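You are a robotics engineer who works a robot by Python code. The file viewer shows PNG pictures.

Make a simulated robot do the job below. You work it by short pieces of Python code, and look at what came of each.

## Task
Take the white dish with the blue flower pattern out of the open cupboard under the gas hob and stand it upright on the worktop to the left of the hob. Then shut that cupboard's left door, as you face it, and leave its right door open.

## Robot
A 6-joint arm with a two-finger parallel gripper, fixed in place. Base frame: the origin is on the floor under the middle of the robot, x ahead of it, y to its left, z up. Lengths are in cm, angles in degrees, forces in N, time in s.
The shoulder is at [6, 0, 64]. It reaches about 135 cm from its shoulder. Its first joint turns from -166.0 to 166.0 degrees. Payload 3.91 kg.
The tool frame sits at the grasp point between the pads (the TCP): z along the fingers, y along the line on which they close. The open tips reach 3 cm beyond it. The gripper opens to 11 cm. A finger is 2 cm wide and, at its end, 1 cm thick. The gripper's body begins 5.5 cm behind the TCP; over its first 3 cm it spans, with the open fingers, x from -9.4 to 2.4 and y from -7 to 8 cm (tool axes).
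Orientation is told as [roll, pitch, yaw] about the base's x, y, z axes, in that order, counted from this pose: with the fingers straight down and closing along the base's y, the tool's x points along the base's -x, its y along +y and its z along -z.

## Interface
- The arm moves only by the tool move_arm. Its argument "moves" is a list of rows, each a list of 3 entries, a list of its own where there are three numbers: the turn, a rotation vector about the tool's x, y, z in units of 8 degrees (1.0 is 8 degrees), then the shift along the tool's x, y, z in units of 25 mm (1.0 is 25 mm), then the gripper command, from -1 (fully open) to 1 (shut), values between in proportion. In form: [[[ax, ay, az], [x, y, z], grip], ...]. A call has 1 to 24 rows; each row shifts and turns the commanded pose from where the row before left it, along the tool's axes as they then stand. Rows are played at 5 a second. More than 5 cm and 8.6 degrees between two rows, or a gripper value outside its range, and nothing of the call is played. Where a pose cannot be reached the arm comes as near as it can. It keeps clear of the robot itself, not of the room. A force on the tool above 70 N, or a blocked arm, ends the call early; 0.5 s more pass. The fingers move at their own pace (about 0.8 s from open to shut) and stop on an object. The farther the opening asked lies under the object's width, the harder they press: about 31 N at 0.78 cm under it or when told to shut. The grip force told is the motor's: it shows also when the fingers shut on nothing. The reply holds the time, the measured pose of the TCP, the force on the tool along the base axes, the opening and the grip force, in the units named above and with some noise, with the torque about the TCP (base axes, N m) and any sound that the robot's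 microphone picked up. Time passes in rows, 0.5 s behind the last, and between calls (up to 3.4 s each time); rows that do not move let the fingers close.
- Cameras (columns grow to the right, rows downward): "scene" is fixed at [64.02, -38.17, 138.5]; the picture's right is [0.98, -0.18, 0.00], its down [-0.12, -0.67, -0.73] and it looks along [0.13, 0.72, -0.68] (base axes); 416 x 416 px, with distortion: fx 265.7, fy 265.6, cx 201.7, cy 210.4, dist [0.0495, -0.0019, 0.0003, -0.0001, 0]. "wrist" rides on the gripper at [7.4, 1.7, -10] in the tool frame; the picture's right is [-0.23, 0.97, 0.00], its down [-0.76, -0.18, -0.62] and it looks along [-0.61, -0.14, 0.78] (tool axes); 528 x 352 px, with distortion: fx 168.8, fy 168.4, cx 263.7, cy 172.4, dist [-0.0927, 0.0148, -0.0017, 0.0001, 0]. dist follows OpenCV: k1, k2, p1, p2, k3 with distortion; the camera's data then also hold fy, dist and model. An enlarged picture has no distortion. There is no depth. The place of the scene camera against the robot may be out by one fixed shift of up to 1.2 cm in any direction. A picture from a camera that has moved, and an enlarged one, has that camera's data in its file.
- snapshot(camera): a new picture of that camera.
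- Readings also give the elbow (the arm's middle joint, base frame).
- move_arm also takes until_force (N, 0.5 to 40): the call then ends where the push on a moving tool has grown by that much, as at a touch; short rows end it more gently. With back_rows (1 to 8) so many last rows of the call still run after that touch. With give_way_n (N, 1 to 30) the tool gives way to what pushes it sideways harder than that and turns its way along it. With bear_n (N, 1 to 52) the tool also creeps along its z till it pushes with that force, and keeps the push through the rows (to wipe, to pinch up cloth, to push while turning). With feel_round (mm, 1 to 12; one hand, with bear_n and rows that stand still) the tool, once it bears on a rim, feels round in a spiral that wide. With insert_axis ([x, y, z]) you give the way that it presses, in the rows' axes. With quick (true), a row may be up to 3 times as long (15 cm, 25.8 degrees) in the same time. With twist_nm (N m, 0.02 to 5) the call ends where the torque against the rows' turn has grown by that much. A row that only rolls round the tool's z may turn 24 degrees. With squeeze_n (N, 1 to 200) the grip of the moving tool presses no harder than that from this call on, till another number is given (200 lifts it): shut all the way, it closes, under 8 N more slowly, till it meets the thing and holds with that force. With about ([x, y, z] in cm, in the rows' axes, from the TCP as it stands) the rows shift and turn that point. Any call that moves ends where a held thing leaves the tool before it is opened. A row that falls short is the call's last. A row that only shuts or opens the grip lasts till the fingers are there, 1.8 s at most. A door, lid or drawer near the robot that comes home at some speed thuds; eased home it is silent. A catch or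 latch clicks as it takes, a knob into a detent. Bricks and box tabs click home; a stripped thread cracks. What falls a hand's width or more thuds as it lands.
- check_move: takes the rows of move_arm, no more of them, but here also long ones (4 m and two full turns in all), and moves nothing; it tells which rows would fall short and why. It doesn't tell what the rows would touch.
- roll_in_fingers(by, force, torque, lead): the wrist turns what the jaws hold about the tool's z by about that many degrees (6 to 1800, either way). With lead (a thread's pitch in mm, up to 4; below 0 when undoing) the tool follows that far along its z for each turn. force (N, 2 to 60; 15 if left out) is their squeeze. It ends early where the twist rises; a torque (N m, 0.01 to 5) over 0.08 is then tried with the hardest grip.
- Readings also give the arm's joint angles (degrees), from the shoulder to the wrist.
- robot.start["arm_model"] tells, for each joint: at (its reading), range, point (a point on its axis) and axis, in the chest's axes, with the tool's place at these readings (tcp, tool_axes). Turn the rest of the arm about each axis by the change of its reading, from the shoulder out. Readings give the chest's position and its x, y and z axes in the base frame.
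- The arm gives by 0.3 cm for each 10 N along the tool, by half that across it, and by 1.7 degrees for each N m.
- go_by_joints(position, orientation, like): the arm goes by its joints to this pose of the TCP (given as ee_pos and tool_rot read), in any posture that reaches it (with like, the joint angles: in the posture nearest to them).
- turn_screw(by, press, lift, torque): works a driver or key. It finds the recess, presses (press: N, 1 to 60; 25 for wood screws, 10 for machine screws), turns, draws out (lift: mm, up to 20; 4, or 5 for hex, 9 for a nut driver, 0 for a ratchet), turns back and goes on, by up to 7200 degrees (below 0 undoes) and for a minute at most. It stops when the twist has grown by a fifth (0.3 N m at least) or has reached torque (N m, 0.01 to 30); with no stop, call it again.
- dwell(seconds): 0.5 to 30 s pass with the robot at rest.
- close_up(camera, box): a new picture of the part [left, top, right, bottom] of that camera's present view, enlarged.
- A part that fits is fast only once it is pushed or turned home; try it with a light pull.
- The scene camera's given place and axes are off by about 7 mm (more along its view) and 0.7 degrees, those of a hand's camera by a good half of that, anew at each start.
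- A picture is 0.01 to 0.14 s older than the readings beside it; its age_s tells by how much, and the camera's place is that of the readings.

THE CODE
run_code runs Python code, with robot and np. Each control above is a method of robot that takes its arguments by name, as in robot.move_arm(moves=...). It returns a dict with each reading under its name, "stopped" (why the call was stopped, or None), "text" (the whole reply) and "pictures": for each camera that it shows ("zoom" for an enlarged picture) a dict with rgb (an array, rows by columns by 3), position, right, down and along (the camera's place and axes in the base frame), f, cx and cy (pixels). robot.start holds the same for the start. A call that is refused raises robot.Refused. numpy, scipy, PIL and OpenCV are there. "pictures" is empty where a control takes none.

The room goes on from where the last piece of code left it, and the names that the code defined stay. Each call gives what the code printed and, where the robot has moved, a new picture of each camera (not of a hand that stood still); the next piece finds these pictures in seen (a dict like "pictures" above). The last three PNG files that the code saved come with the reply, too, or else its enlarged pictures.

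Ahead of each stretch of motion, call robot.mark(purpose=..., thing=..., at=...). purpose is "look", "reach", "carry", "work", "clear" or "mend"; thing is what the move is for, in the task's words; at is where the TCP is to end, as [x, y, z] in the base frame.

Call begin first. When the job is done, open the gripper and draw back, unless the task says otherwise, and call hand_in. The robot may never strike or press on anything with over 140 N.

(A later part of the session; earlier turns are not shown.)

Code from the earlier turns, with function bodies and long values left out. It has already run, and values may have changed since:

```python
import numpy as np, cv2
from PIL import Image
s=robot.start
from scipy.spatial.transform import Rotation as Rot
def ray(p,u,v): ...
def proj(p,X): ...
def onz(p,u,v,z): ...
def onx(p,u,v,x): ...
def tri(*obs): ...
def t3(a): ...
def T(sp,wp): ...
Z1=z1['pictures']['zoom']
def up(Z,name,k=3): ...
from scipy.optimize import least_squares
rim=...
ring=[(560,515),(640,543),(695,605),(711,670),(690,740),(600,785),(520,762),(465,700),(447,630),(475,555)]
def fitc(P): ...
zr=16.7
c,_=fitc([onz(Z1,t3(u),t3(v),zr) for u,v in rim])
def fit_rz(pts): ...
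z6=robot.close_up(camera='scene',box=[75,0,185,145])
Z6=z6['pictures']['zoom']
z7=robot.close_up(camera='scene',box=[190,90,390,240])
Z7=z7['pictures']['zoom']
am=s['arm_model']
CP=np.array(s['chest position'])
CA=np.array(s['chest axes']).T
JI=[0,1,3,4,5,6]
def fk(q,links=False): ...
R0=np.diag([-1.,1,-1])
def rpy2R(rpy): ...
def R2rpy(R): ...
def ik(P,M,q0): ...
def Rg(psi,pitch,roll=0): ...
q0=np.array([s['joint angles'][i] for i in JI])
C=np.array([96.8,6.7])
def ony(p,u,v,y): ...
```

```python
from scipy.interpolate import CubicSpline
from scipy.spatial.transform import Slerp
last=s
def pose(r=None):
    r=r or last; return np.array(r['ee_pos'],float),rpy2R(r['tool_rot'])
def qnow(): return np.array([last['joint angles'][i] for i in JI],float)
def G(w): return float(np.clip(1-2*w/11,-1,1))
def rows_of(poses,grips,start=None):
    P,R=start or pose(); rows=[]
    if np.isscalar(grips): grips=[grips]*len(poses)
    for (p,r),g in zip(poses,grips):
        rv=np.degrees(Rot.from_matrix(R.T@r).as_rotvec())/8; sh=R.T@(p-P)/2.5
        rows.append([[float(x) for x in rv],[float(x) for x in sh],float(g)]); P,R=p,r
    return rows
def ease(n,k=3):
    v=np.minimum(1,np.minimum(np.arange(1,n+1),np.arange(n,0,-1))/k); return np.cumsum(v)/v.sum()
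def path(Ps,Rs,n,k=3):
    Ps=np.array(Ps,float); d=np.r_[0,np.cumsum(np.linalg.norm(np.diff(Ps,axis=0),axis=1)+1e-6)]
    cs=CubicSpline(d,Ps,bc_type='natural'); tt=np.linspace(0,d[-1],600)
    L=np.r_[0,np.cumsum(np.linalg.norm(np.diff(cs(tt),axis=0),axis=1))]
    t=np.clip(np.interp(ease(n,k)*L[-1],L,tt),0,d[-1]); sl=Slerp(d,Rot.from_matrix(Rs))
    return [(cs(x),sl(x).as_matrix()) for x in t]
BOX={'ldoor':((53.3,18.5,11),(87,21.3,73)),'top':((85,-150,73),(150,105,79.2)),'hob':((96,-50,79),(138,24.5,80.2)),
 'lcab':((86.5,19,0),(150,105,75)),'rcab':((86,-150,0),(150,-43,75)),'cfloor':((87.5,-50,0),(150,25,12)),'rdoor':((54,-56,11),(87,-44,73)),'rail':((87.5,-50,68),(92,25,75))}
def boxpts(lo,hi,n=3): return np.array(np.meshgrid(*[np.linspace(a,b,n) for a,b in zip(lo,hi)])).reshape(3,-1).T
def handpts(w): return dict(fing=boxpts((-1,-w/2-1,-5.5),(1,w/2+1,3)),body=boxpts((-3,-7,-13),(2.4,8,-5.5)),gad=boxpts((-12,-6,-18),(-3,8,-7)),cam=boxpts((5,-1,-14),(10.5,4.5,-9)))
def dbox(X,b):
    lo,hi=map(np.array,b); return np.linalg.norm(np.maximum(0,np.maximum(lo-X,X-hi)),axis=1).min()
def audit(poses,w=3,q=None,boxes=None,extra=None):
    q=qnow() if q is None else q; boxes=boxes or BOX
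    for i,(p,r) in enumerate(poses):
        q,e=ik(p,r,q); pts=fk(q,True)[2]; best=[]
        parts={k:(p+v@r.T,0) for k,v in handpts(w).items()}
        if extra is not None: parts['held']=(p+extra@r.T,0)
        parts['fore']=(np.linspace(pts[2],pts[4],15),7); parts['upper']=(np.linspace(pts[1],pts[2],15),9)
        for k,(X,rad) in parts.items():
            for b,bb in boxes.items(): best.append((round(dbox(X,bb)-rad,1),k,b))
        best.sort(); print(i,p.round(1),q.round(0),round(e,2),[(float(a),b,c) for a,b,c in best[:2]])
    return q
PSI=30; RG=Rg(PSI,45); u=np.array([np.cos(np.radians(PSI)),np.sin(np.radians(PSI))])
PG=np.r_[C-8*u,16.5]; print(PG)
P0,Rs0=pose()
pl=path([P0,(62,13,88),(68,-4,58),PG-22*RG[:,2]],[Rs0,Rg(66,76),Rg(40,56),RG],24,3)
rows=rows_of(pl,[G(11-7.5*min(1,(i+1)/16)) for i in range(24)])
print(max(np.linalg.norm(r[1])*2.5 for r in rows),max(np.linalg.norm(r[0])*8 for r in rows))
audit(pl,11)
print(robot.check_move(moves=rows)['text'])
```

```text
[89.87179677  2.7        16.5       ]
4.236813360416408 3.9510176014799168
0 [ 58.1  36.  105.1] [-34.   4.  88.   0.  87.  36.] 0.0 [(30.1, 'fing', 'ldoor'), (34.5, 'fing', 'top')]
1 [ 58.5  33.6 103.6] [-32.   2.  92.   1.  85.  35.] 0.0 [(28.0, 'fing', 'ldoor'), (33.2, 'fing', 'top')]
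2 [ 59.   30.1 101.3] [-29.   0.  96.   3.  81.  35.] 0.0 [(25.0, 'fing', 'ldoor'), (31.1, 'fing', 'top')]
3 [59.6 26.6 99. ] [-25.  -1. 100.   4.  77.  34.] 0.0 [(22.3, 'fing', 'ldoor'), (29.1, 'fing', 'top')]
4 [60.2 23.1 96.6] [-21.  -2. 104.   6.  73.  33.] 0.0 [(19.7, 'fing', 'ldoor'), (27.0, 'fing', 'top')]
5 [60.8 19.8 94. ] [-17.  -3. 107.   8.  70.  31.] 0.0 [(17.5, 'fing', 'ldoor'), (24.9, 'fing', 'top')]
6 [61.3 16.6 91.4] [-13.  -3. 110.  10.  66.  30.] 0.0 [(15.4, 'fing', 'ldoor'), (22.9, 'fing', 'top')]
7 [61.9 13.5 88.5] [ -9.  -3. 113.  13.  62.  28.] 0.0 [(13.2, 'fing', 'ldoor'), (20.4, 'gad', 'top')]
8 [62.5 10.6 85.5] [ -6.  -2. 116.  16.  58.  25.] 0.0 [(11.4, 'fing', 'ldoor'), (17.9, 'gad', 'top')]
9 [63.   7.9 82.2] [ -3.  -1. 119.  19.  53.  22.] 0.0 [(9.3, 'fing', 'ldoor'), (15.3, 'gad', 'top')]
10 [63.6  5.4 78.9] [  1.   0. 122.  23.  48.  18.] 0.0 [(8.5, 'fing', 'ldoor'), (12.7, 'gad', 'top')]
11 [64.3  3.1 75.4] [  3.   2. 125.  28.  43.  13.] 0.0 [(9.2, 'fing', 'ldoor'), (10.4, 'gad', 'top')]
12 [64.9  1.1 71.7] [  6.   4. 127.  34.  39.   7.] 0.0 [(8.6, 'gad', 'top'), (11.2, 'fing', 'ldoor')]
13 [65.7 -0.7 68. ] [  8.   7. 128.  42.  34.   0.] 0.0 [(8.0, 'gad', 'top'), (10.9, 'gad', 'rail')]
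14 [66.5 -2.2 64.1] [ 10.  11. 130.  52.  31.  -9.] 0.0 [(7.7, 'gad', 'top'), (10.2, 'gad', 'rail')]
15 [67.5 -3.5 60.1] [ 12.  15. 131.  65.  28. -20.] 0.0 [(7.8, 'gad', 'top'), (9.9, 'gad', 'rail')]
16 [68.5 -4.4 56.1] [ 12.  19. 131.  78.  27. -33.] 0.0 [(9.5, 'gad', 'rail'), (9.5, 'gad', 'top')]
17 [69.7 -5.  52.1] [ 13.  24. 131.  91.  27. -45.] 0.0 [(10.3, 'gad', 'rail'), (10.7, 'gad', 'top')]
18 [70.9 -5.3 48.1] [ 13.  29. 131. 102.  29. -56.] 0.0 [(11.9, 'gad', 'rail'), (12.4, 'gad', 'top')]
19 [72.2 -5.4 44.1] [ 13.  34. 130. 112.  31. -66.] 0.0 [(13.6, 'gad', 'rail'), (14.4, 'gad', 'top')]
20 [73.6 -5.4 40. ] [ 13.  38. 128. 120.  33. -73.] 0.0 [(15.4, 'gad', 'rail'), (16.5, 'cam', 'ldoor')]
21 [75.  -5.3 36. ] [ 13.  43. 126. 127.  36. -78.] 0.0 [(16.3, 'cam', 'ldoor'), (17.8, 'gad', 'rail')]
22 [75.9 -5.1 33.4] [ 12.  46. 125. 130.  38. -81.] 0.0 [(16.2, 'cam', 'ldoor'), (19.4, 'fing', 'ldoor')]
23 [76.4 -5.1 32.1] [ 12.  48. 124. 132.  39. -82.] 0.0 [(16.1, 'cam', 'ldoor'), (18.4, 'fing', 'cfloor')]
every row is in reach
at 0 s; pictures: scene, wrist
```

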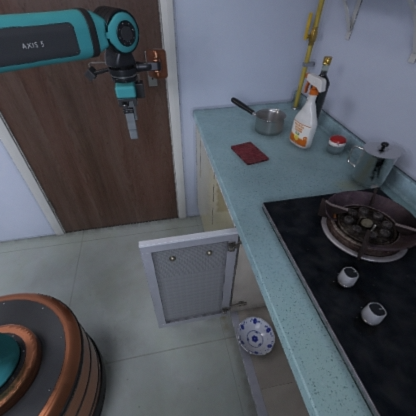

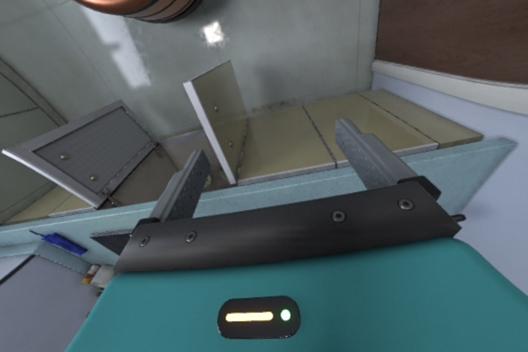

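```python
def go(rows,**kw):
    global last
    last=robot.move_arm(moves=rows,**kw); print(last['text']); return last
robot.mark(purpose='reach',thing='white dish with the blue flower pattern',at=[float(x) for x in pl[-1][0]])
r1=go(rows)
```

```text
time: 6.2
ee_pos: [76.37, -5.18, 32.12]
tool_rot: [45.1, 0.0, -60.1]
wrist_force: [0.6, 0.1, -0.1]
wrist_torque: [0.0, 0.02, 0.02]
grip_width: 3.48
grip_force: 0.0
joint angles: [12.1, 47.6, 0.0, 124.7, 132.2, 39.8, -82.2]
elbow: [51.36, -9.64, 100.47]
joints allow a turn about the tool's z of: [250.0, -90.0]
chest position: [6.27, 0.02, 63.96]
chest axes: [[1.0, 0.0, -0.0052], [0.0, 1.0, 0.0008], [0.0052, -0.0008, 1.0]]
at 6 s; pictures: scene, wrist
```

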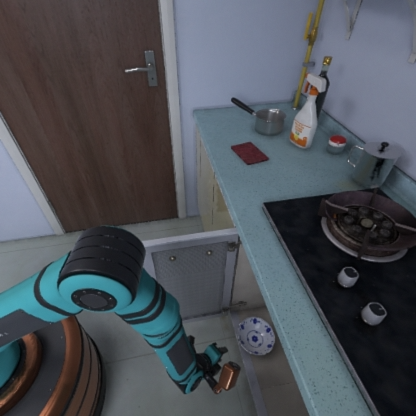

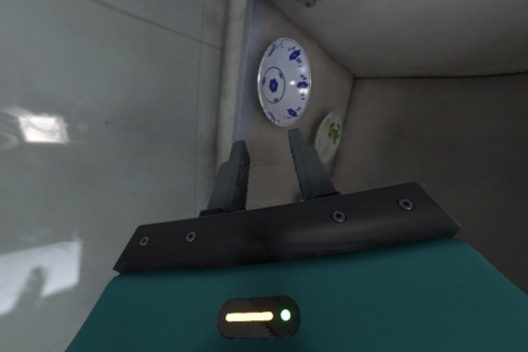

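```python
W1=seen['wrist']
z8=robot.close_up(camera='wrist',box=[210,28,360,135]); Z8=z8['pictures']['zoom']; up(Z8,'z8.png')
print({k:v for k,v in Z8.items() if k!='rgb'},Z8['rgb'].shape)
```

```text
{'position': array([67.36, -1.7 , 40.36]), 'right': array([0.71  , 0.1454, 0.689 ]), 'down': array([-0.1116, -0.9429,  0.3139]), 'along': array([ 0.6952, -0.2997, -0.6533]), 'f': 493.5, 'cx': 193.9, 'cy': 464.2, 'age_s': 0.105} (354, 528, 3)
at 6 s; pictures: z8.png
```

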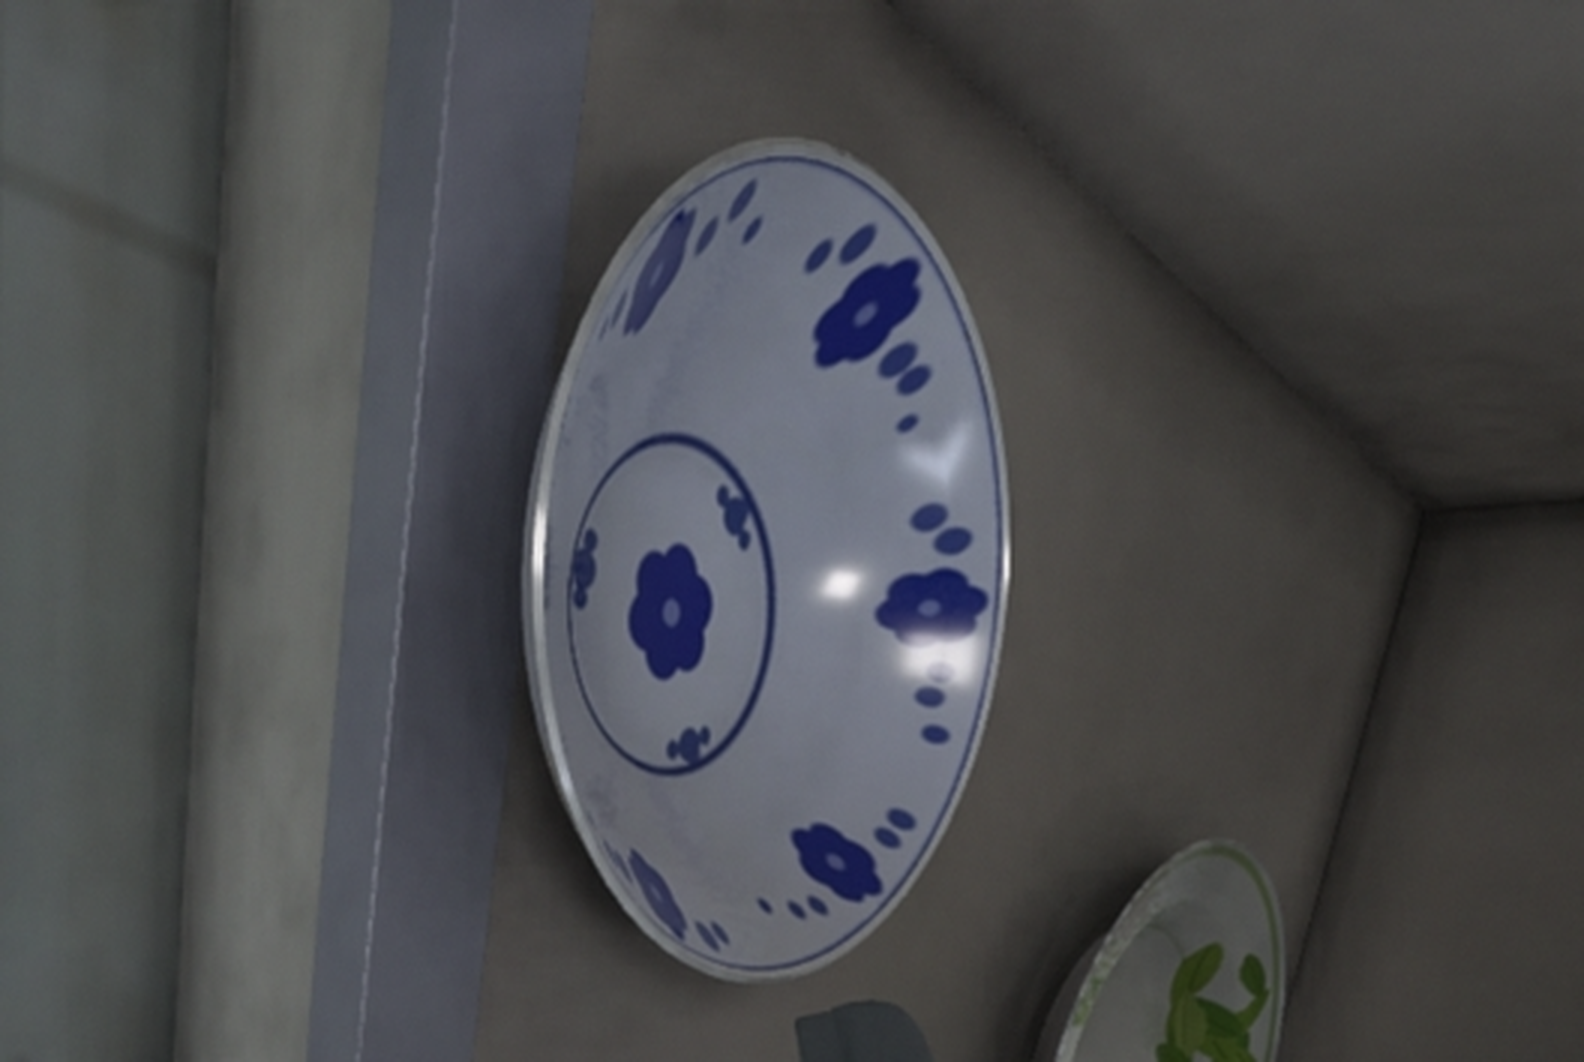

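```python
pairs={'c':((577,650),(671,612)),'f1':((584,363),(865,314)),'f2':((802,508),(929,607)),'f3':((820,764),(836,861)),'f4':((601,873),(657,893)),'f6':((373,460),(660,273)),'s1':((607,546),(734,515)),'s2':((657,744),(689,746)),'s3':((468,662),(584,568))}
for k,(a,b) in pairs.items(): print(k,tri((Z1,t3(a[0]),t3(a[1])),(Z8,t3(b[0]),t3(b[1]))))
rim8=[(785,137),(860,160),(930,235),(985,360),(1010,530),(1000,660),(955,810),(880,925),(820,968),(755,982),(690,962),(610,880),(550,750),(522,580),(545,395),(610,260),(690,170)]
for z in (15,16,17,18,19):
    print(z,fitc([onz(Z8,t3(a),t3(b),z) for a,b in rim8]),fitc([onz(Z1,t3(a),t3(b),z) for a,b in rim]))
for z in (10,11,12,13,14):
    print(z,'sill in',[onz(Z8,t3(a),t3(b),z).round(1) for a,b in [(592,5),(475,1055)]],'line',[onz(Z8,t3(a),t3(b),z).round(1) for a,b in [(455,5),(358,1055)]],'wall',onz(Z8,t3(885),t3(3),z).round(1), 'scene', onz(Z1,96,67,z).round(1),onz(Z1,199,415,z).round(1))
P,R=pose()
tips=[P+R@np.array([x,y,3]) for x in (-1,1) for y in (-1.74,1.74)]
print(proj(W1,tips).round(1))
z9=robot.close_up(camera='wrist',box=[200,110,350,225]); Z9=z9['pictures']['zoom']
im=cv2.resize(Z9['rgb'],None,fx=3,fy=3,interpolation=cv2.INTER_CUBIC)
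for x,y in proj(Z9,tips): cv2.circle(im,(int(x*3+1),int(y*3+1)),4,(255,0,0),-1)
Image.fromarray(im).save('z9.png')
```

```text
c (array([96.9 ,  6.46, 11.76]), [0.55, 0.55])
f1 (array([99.11, 13.19, 14.32]), [0.43, 0.43])
f2 (array([103.53,   8.  ,  14.65]), [0.49, 0.49])
f3 (array([101.39,   1.37,  14.9 ]), [0.57, 0.57])
f4 (array([94.73, -0.21, 14.94]), [0.62, 0.62])
f6 (array([92.47, 11.68, 14.18]), [0.43, 0.43])
s1 (array([98.74,  9.11, 11.62]), [0.51, 0.51])
s2 (array([98.11,  3.58, 12.  ]), [0.58, 0.58])
s3 (array([93.86,  6.71, 11.7 ]), [0.56, 0.56])
15 (array([97.77,  6.19,  8.74]), np.float64(0.2)) (array([97.24,  7.29,  8.23]), np.float64(0.1))
16 (array([96.57,  5.88,  8.4 ]), np.float64(0.19)) (array([96.97,  6.92,  8.16]), np.float64(0.1))
17 (array([95.37,  5.57,  8.06]), np.float64(0.19)) (array([96.7 ,  6.55,  8.09]), np.float64(0.09))
18 (array([94.17,  5.26,  7.71]), np.float64(0.18)) (array([96.43,  6.18,  8.03]), np.float64(0.09))
19 (array([92.97,  4.94,  7.37]), np.float64(0.17)) (array([96.16,  5.81,  7.96]), np.float64(0.09))
10 sill in [array([93.2, 17.1, 10. ]), array([93.6, -5.4, 10. ])] line [array([89.6, 15.5, 10. ]), array([89.8, -5.6, 10. ])] wall [102.9  21.4  10. ] scene [93.2 21.8 10. ] [93.2 -6.6 10. ]
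11 sill in [array([92.4, 16.5, 11. ]), array([92.7, -5.3, 11. ])] line [array([88.9, 15. , 11. ]), array([89.1, -5.5, 11. ])] wall [101.7  20.7  11. ] scene [93.  21.3 11. ] [93.  -6.8 11. ]
12 sill in [array([91.5, 15.9, 12. ]), array([91.8, -5.2, 12. ])] line [array([88.2, 14.4, 12. ]), array([88.3, -5.3, 12. ])] wall [100.6  19.9  12. ] scene [92.7 20.9 12. ] [92.8 -7.1 12. ]
13 sill in [array([90.7, 15.3, 13. ]), array([91., -5., 13.])] line [array([87.4, 13.8, 13. ]), array([87.6, -5.2, 13. ])] wall [99.4 19.2 13. ] scene [92.5 20.4 13. ] [92.5 -7.3 13. ]
14 sill in [array([89.8, 14.7, 14. ]), array([90.1, -4.9, 14. ])] line [array([86.7, 13.3, 14. ]), array([86.8, -5.1, 14. ])] wall [98.2 18.4 14. ] scene [92.3 19.9 14. ] [92.3 -7.6 14. ]
[[250.4 160.7]
 [287.1 153.5]
 [244.2 142.3]
 [283.6 134. ]]
at 6 s; pictures: z9.png
```

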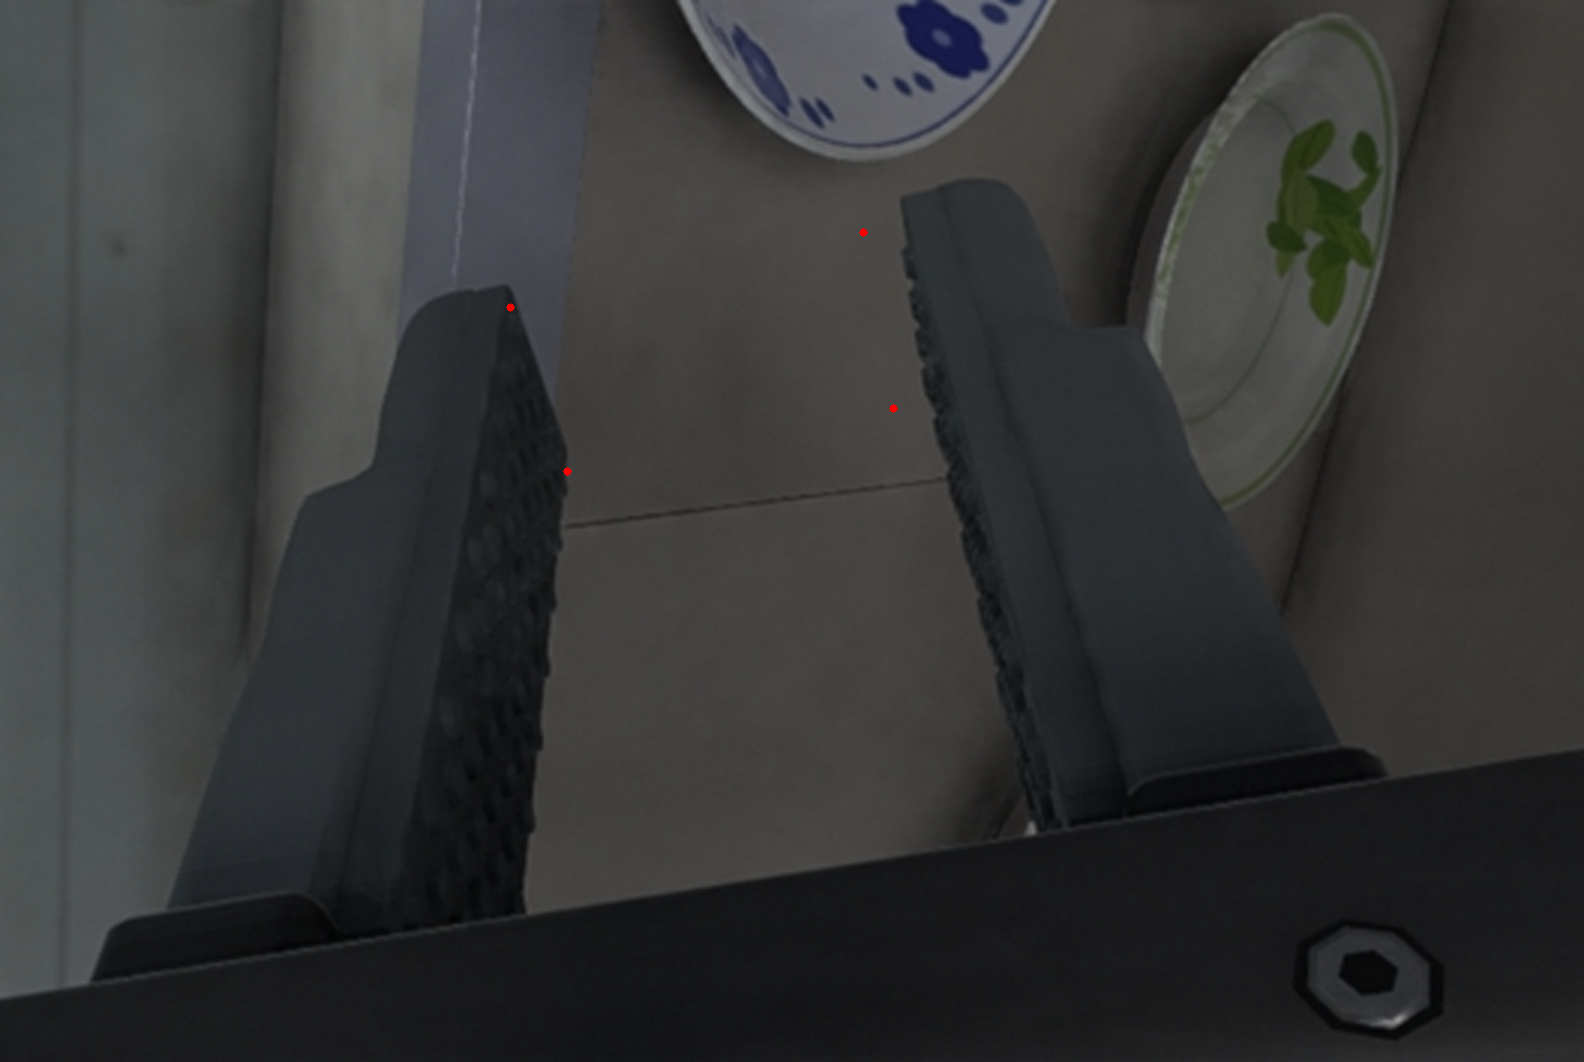

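```python
C=np.array([96.8,6.1]); PG=np.r_[C-8.1*u,15.8]
def line(P1,R1,n,k=2,start=None):
    P,R=start or pose(); sl=Slerp([0,1],Rot.from_matrix([R,R1]))
    return [(P+(np.array(P1)-P)*t,sl(min(t,1)).as_matrix()) for t in ease(n,k)]
pl=line(PG-6.5*RG[:,2],RG,7,3); audit(pl[-1:],3.5)
robot.mark(purpose='reach',thing='white dish with the blue flower pattern',at=[float(x) for x in pl[-1][0]])
r2=go(rows_of(pl,G(3.0)))
z10=robot.close_up(camera='wrist',box=[190,20,430,190]); Z10=z10['pictures']['zoom']; up(Z10,'z10.png')
print({k:v for k,v in Z10.items() if k!='rgb'},Z10['rgb'].shape)
```

```text
0 [85.8 -0.2 20.4] [  6.  62. 109. 137.  38. -81.] 0.0 [(4.5, 'fing', 'cfloor'), (9.8, 'gad', 'cfloor')]
time: 8.0
ee_pos: [85.66, -0.32, 20.38]
tool_rot: [45.1, 0.0, -60.1]
wrist_force: [0.5, 0.1, -0.7]
wrist_torque: [-0.01, 0.0, -0.01]
grip_width: 3.0
grip_force: 0.0
joint angles: [6.3, 61.1, 0.0, 109.9, 137.3, 38.2, -81.4]
elbow: [59.55, -5.69, 88.89]
joints allow a turn about the tool's z of: [250.0, -90.0]
chest position: [6.32, 0.04, 63.95]
chest axes: [[1.0, 0.0, -0.006], [0.0, 1.0, 0.0005], [0.006, -0.0005, 1.0]]
{'position': array([76.9 ,  3.11, 28.6 ]), 'right': array([0.7107, 0.1428, 0.6889]), 'down': array([-0.1123, -0.9436,  0.3114]), 'along': array([ 0.6945, -0.2987, -0.6546]), 'f': 306.5, 'cx': 163.2, 'cy': 318.2, 'age_s': 0.096} (354, 528, 3)
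at 8 s; pictures: scene, wrist, z10.png
```

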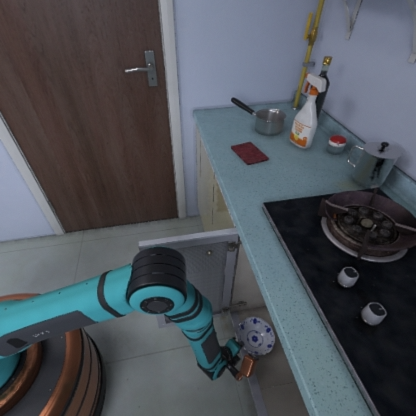

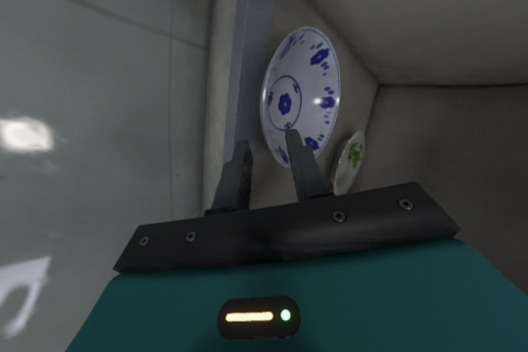

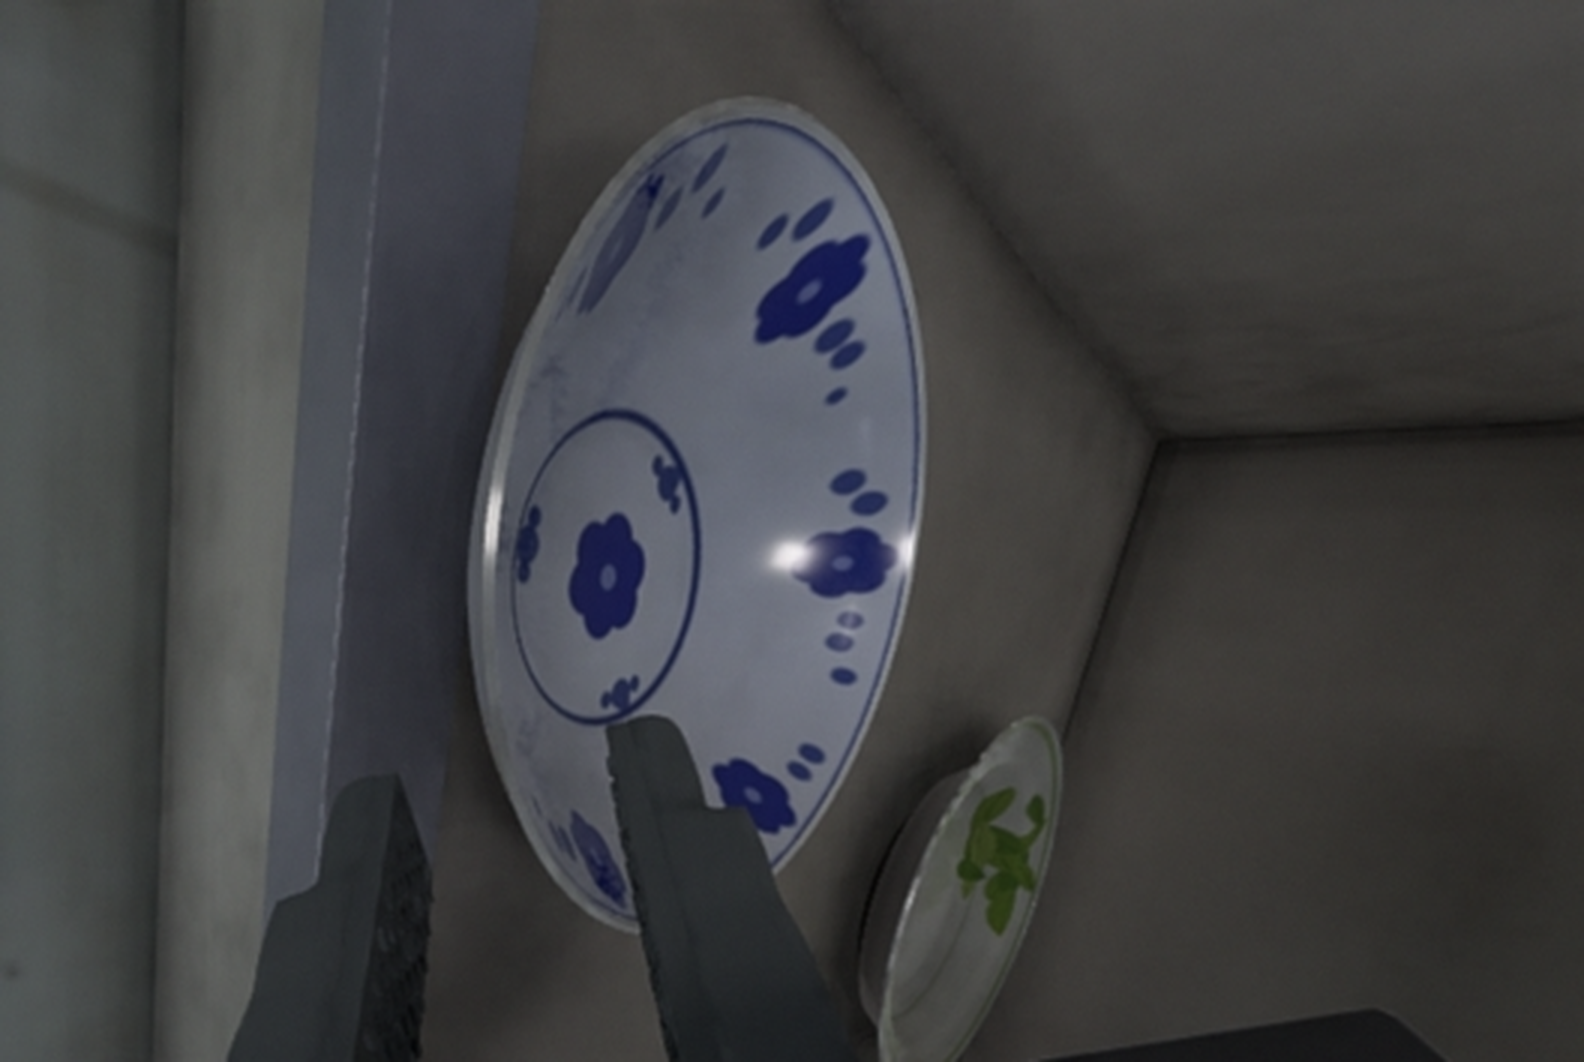

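```python
p10={'c':(608,577),'f1':(808,291),'f2':(843,563),'f3':(754,796),'f6':(620,243),'s1':(668,483),'s2':(621,694),'s3':(528,544)}
for k,b in p10.items():
    a=pairs[k][1]; print(k,tri((Z8,t3(a[0]),t3(a[1])),(Z10,t3(b[0]),t3(b[1]))))
rim10=[(755,96),(820,118),(880,195),(915,300),(927,420),(918,560),(885,700),(830,805),(775,873),(635,933),(570,905),(510,800),(478,700),(468,590),(480,470),(520,340),(590,215),(670,125)]
for z in (15,15.5,16,16.5,17):
    print(z,fitc([onz(Z8,t3(a),t3(b),z) for a,b in rim8]),fitc([onz(Z10,t3(a),t3(b),z) for a,b in rim10]))
print('back corner',tri((Z8,t3(1422),t3(511)),(Z10,t3(1160),t3(439))))
for z in (10,11,12,13):
    print(z,'sill in',[onz(Z10,t3(a),t3(b),z).round(1) for a,b in [(540,5),(445,800)]],'line',[onz(Z10,t3(a),t3(b),z).round(1) for a,b in [(389,5),(319,860)]])
```

```text
c (array([94.63,  5.4 , 13.75]), [0.03, 0.03])
f1 (array([97.02, 11.73, 15.95]), [0.08, 0.08])
f2 (array([101.42,   6.98,  15.97]), [0.03, 0.03])
f3 (array([99.82,  0.75, 15.82]), [0.02, 0.02])
f6 (array([89.93,  9.88, 16.77]), [0.07, 0.07])
s1 (array([95.83,  7.67, 14.09]), [0.01, 0.01])
s2 (array([96.5 ,  2.84, 13.25]), [0.05, 0.05])
s3 (array([91.53,  5.53, 14.04]), [0.06, 0.06])
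15 (array([97.77,  6.19,  8.74]), np.float64(0.2)) (array([98.77,  5.88,  9.41]), np.float64(0.38))
15.5 (array([97.17,  6.03,  8.57]), np.float64(0.2)) (array([97.97,  5.78,  9.06]), np.float64(0.37))
16 (array([96.57,  5.88,  8.4 ]), np.float64(0.19)) (array([97.16,  5.68,  8.71]), np.float64(0.35))
16.5 (array([95.97,  5.72,  8.23]), np.float64(0.19)) (array([96.36,  5.58,  8.37]), np.float64(0.34))
17 (array([95.37,  5.57,  8.06]), np.float64(0.19)) (array([95.55,  5.48,  8.02]), np.float64(0.33))
back corner (array([139.32,  19.57,  12.55]), [0.04, 0.04])
10 sill in [array([93.7, 16.7, 10. ]), array([93.9, -0.6, 10. ])] line [array([89.8, 14.8, 10. ]), array([90. , -2.1, 10. ])]
11 sill in [array([92.8, 15.9, 11. ]), array([93. , -0.4, 11. ])] line [array([89.1, 14.2, 11. ]), array([89.3, -1.8, 11. ])]
12 sill in [array([91.9, 15.2, 12. ]), array([92.1, -0.2, 12. ])] line [array([88.4, 13.5, 12. ]), array([88.6, -1.5, 12. ])]
13 sill in [array([91. , 14.5, 13. ]), array([91.2,  0. , 13. ])] line [array([87.7, 12.9, 13. ]), array([87.9, -1.2, 13. ])]
at 8 s; pictures: none, as the robot has not moved
```

```python
ring8=[(672,437),(730,468),(765,545),(772,610),(755,705),(715,755),(668,773),(610,742),(575,665),(572,590),(590,510),(625,455)]
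ring10=[(615,412),(665,438),(693,500),(697,560),(680,645),(640,705),(595,722),(545,695),(517,630),(514,570),(535,480),(570,430)]
line8=[(783,159),(855,180),(925,252),(975,365),(1000,520),(990,670),(945,805),(875,915),(815,957),(757,969),(700,950),(710,180)]
line10=[(752,121),(812,140),(868,210),(903,305),(916,420),(905,570),(872,700),(820,800),(690,138)]
line1=[(560,303),(680,331),(775,395),(850,485),(897,640),(880,750),(820,835),(640,903),(304,575),(355,398)]
obs={'S':(Z1,{k:v[0] for k,v in pairs.items()}|{'f5':(373,712)},ring,line1),'A':(Z8,{k:v[1] for k,v in pairs.items()},ring8,line8),'B':(Z10,p10,ring10,line10)}
Pa,Ra=pose(r1);Pb,Rb=pose(r2)
def adj(Z,dt,dr):
    M=Rot.from_rotvec(np.radians(dr)).as_matrix(); Y=dict(Z); Y['position']=np.array(Z['position'])+dt
    for k in('right','down','along'): Y[k]=M@np.array(Z[k])
    return Y
def cams(x):
    e=x[14:]
    return {'S':adj(Z1,e[0:3],e[3:6]),'A':adj(Z8,Ra@e[6:9]+e[12:15],Ra@e[9:12]+e[15:18]),'B':adj(Z10,Rb@e[6:9]+e[18:21],Rb@e[9:12]+e[21:24])}
sig=np.r_[[.7]*3,[.5]*3,[.25]*3,[.3]*3,[.06]*3,[.08]*3,[.06]*3,[.08]*3]
def res(x):
    cx,cy,z0,rf,hf,af,rs,hs,as_,rr,hr,rl,hl,_=x[:14]; K=cams(x); out=[]
    pts={'c':(cx,cy,z0)}
    for i in range(6): a=np.radians(af-60*i); pts[f'f{i+1}']=(cx+rf*np.cos(a),cy+rf*np.sin(a),z0+hf)
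    for i in range(3): a=np.radians(as_-120*i); pts[f's{i+1}']=(cx+rs*np.cos(a),cy+rs*np.sin(a),z0+hs)
    for n,(Z,fe,rg,ln) in obs.items():
        for k,uv in fe.items(): out+=list((proj(K[n],pts[k])[0]-t3(np.array(uv)))/0.8)
        for L,r_,h_ in((rg,rr,hr),(ln,rl,hl)):
            for a,b in L: out.append((np.linalg.norm(onz(K[n],t3(a),t3(b),z0+h_)[:2]-[cx,cy])-r_)/0.06)
    return np.r_[out,x[14:]/sig,x[13]]
x0=np.r_[96.8,6.1,12,6.8,2.8,72,3.05,0.1,55,3.6,0.2,7.9,4,0,np.zeros(24)]
F=least_squares(res,x0,loss='soft_l1'); sd=np.sqrt(np.diag(np.linalg.inv(F.jac.T@F.jac)))
for n,v,e in zip('cx cy z0 rf hf af rs hs as rr hr rl hl'.split(),F.x,sd): print(n,round(v,2),round(e,2))
print(F.x[14:].round(2),np.sqrt((F.fun**2).mean()))
K=cams(F.x)
for z in (10,11,12,13):
    print(z,'sill in',[onz(K['B'],t3(a),t3(b),z).round(1) for a,b in [(540,5),(445,800)]],[onz(K['A'],t3(a),t3(b),z).round(1) for a,b in [(592,5),(475,1055)]],onz(K['S'],96,67,z).round(1),onz(K['S'],199,415,z).round(1))
```

```text
cx 96.2 0.31
cy 5.73 0.28
z0 12.58 0.33
rf 6.77 0.04
hf 2.79 0.06
af 72.96 0.33
rs 3.06 0.03
hs 0.02 0.06
as 55.84 0.49
rr 3.57 0.02
hr 0.19 0.06
rl 7.84 0.05
hl 4.06 0.07
[-0.57 -0.42  0.19 -0.24  0.05 -0.1   0.01  0.03  0.07 -0.29 -0.04  0.14
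  0.06 -0.03 -0.01 -0.01 -0.02 -0.05 -0.06  0.03  0.01  0.02  0.01  0.04] 0.5780520639757122
10 sill in [array([93.9, 16.9, 10. ]), array([94. , -0.4, 10. ])] [array([93.7, 17.3, 10. ]), array([93.9, -5.4, 10. ])] [92.6 20.8 10. ] [92.6 -7.6 10. ]
11 sill in [array([93. , 16.1, 11. ]), array([93.1, -0.2, 11. ])] [array([92.8, 16.6, 11. ]), array([93. , -5.3, 11. ])] [92.4 20.3 11. ] [92.4 -7.8 11. ]
12 sill in [array([92.1, 15.4, 12. ]), array([92.2, -0. , 12. ])] [array([91.9, 16. , 12. ]), array([92.1, -5.1, 12. ])] [92.1 19.8 12. ] [92.1 -8.1 12. ]
13 sill in [array([91.1, 14.6, 13. ]), array([91.2,  0.1, 13. ])] [array([91.1, 15.4, 13. ]), array([91.3, -5. , 13. ])] [91.9 19.4 13. ] [91.9 -8.3 13. ]
at 8 s; pictures: none, as the robot has not moved
```

```python
C=np.array([96.2,5.73]); RG=Rg(PSI,47); PG=np.r_[C-8.0*u,16.4]
pl=line(PG,RG,6,2)
robot.mark(purpose='reach',thing='white dish with the blue flower pattern',at=[float(x) for x in PG])
r3=go(rows_of(pl,G(2.4)),until_force=5)
z11=robot.close_up(camera='wrist',box=[170,40,410,230]); Z11=z11['pictures']['zoom']; up(Z11,'z11.png')
```

```text
time: 10.8
ee_pos: [89.35, 1.79, 16.54]
tool_rot: [42.7, 0.3, -59.9]
wrist_force: [1.3, 0.0, -0.3]
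wrist_torque: [-0.02, -0.01, 0.03]
grip_width: 2.38
grip_force: 0.0
joint angles: [4.2, 65.2, 0.0, 103.2, 136.4, 33.9, -78.1]
elbow: [61.55, -4.12, 84.98]
joints allow a turn about the tool's z of: [250.0, -90.0]
chest position: [6.37, -0.11, 63.81]
chest axes: [[1.0, 0.0, -0.0061], [0.0, 1.0, 0.0003], [0.0061, -0.0003, 1.0]]
at 11 s; pictures: scene, wrist, z11.png
```

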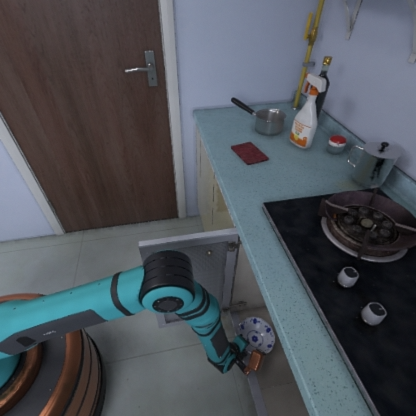

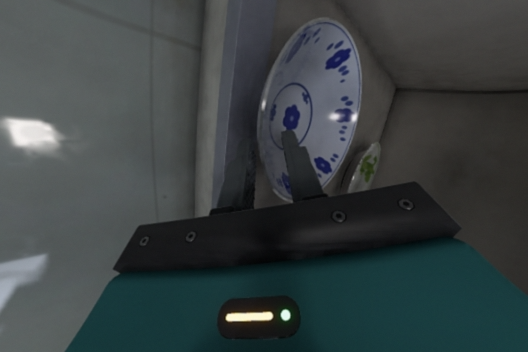

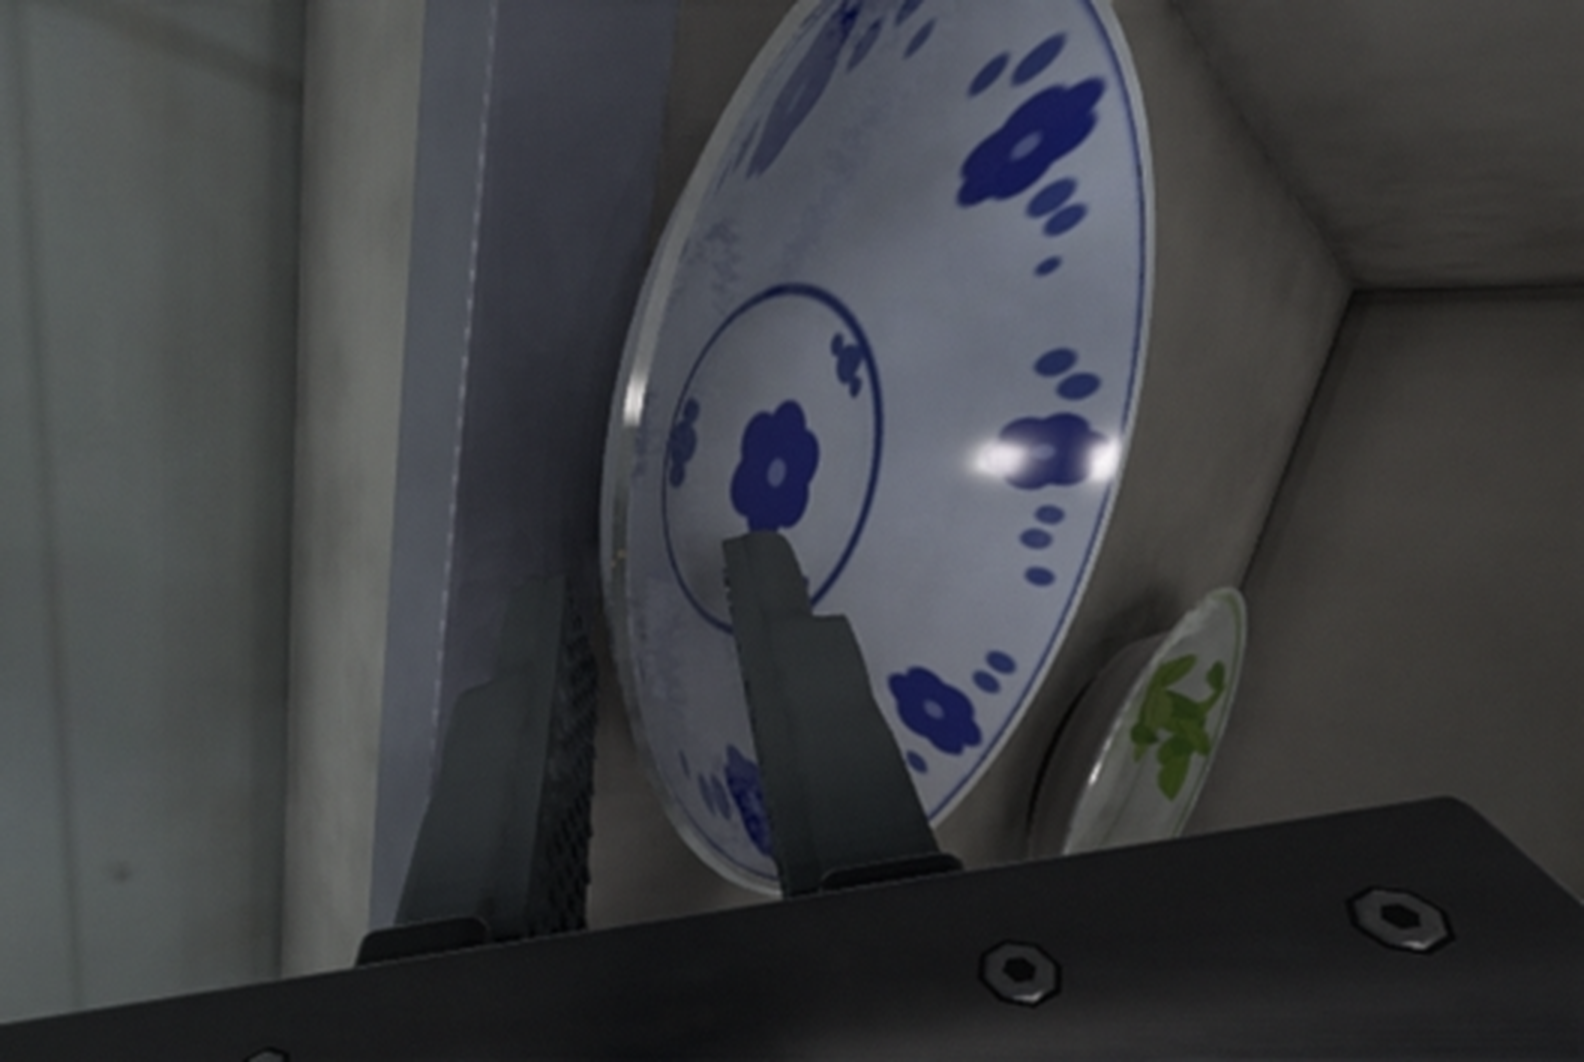

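```python
def model_pts():
    cx,cy,z0,rf,hf,af,rs,hs,as_=F.x[:9]; pts={'c':(0,0,0)}
    for i in range(6): a=np.radians(af-60*i); pts[f'f{i+1}']=(rf*np.cos(a),rf*np.sin(a),hf)
    for i in range(3): a=np.radians(as_-120*i); pts[f's{i+1}']=(rs*np.cos(a),rs*np.sin(a),hs)
    return {k:np.array(v,float) for k,v in pts.items()}
MP=model_pts()
def dishpose(Z,fe,r=None,c0=None,level=False):
    P,R=pose(r); Y=adj(Z,R@F.x[20:23],R@F.x[23:26])
    def f(x):
        M=Rot.from_rotvec(np.radians(x[3:])).as_matrix()
        o=np.concatenate([proj(Y,x[:3]+M@MP[k])[0]-t3(np.array(uv)) for k,uv in fe.items()])
        return np.r_[o,x[3:5]*(100 if level else 0)]
    o=least_squares(f,np.r_[c0 if c0 is not None else P+[7,4,-4],0,0,0]); return o.x,np.sqrt((o.fun**2).mean())
fe11={'c':(777,473),'f1':(1024,146),'f2':(1043,452),'f3':(934,709),'f6':(795,100),'s1':(848,364),'s3':(683,443)}
for lv in (False,True):
    x,e=dishpose(Z11,fe11,level=lv); print(x.round(2),e)
    P,R=pose()
    for r_,h_ in ((7.84,4.06),(6.77,2.79),(3.57,.19)): print(' tool',(R.T@(x[:3]+np.r_[-r_*u,h_]-P)).round(2))
```

```text
[96.44  5.76 12.42  0.13 -0.24  0.21] 0.267404813107712
 tool [-0.11  0.17  0.23]
 tool [-0.12  0.09  1.89]
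 tool [-0.14  0.68  5.97]
[96.41  5.75 12.44  0.   -0.    0.26] 0.29649200862584435
 tool [-0.1   0.16  0.2 ]
 tool [-0.11  0.09  1.86]
 tool [-0.13  0.68  5.94]
at 11 s; pictures: none, as the robot has not moved
```

```python
robot.mark(purpose='reach',thing='white dish with the blue flower pattern',at=[float(x) for x in pose()[0]])
r4=go([[[0,0,0],[0,0,0],g] for g in (0.75,0.9,1,1)])
z12=robot.close_up(camera='wrist',box=[170,10,440,210]); Z12=z12['pictures']['zoom']; up(Z12,'z12.png')
```

```text
time: 17.7
ee_pos: [89.3, 1.78, 16.36]
tool_rot: [42.7, 0.1, -60.0]
wrist_force: [-0.6, -0.6, 0.5]
mean force: [-0.22, 0.17, 0.06]
wrist_torque: [-0.06, 0.16, 0.0]
grip_width: 0.72
grip_force: 5.8
joint angles: [4.1, 65.2, 0.0, 103.2, 136.8, 33.9, -78.5]
elbow: [61.65, -3.66, 84.3]
joints allow a turn about the tool's z of: [250.0, -90.0]
chest position: [6.39, -0.11, 63.81]
chest axes: [[1.0, 0.0, -0.0063], [0.0, 1.0, 0.0003], [0.0063, -0.0003, 1.0]]
at 18 s; pictures: scene, wrist, z12.png
```

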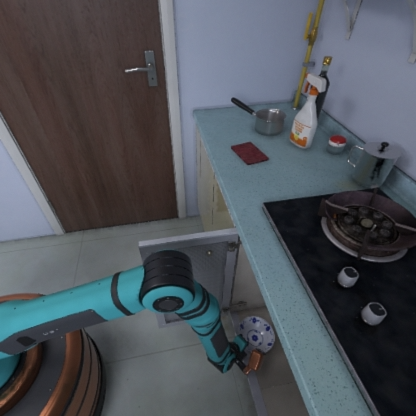

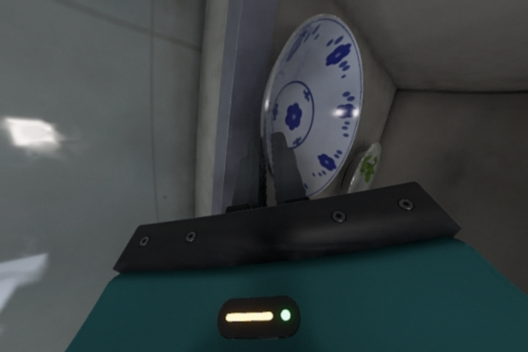

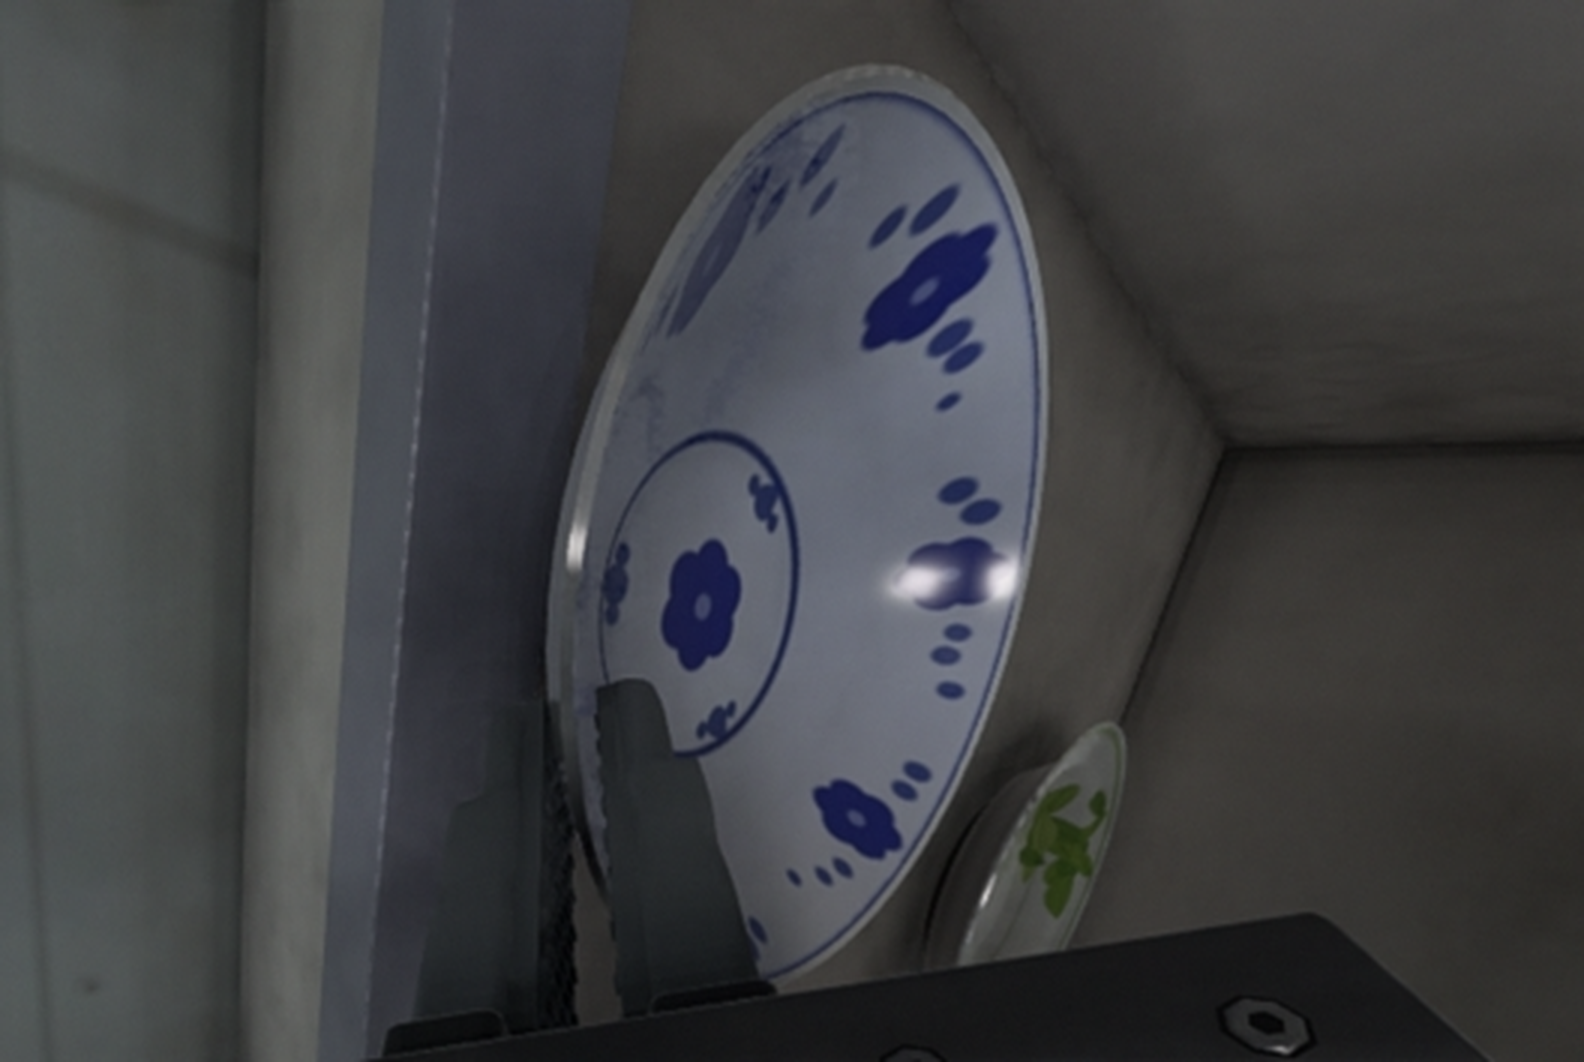

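```python
sn=robot.snapshot(camera='wrist'); print(sn['text']); print([k for k in sn])
fe12={'c':(703,606),'f1':(924,290),'f3':(856,818),'f6':(712,258),'s1':(765,503),'s2':(716,720),'s3':(617,584)}
x,e=dishpose(Z12,fe12); print(x.round(2),e)
```

```text
taken
['stopped', 'text', 'taken', 'pictures']
[ 9.626e+01  6.170e+00  1.267e+01 -1.260e+00  4.000e-02  2.470e+00] 0.30594488890659904
at 18 s; pictures: none, as the robot has not moved
```

```python
d=robot.dwell(seconds=0.5); print(d['text']); last=d
```

```text
time: 18.2
ee_pos: [89.37, 1.85, 16.44]
tool_rot: [42.7, 0.1, -60.0]
wrist_force: [0.3, 0.5, 0.0]
mean force: [-0.03, 0.25, 0.06]
wrist_torque: [-0.08, 0.17, -0.03]
grip_width: 0.75
grip_force: 5.5
joint angles: [4.1, 65.1, 0.0, 103.3, 136.8, 33.9, -78.5]
elbow: [61.65, -3.66, 84.3]
chest position: [6.39, -0.11, 63.81]
chest axes: [[1.0, 0.0, -0.0063], [0.0, 1.0, 0.0003], [0.0063, -0.0003, 1.0]]
at 18 s; pictures: scene, wrist
```

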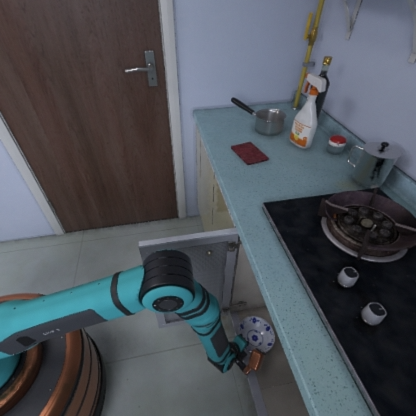

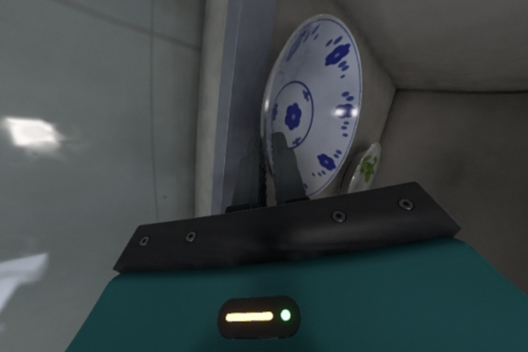

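```python
print(r4['stopped'])
r5=go([[[0,0,0],[0,0,0],1.0]],squeeze_n=200)
```

```text
None
time: 18.5
ee_pos: [89.37, 1.85, 16.44]
tool_rot: [42.7, 0.1, -60.0]
wrist_force: [0.7, 1.1, -0.7]
mean force: [-0.23, -0.01, 0.07]
wrist_torque: [-0.09, 0.16, -0.01]
grip_width: 0.75
grip_force: 5.8
joint angles: [4.1, 65.1, 0.0, 103.3, 136.8, 33.9, -78.5]
elbow: [61.65, -3.66, 84.3]
joints allow a turn about the tool's z of: [250.0, -90.0]
chest position: [6.39, -0.11, 63.81]
chest axes: [[1.0, 0.0, -0.0063], [0.0, 1.0, 0.0003], [0.0063, -0.0003, 1.0]]
at 19 s; pictures: scene, wrist
```

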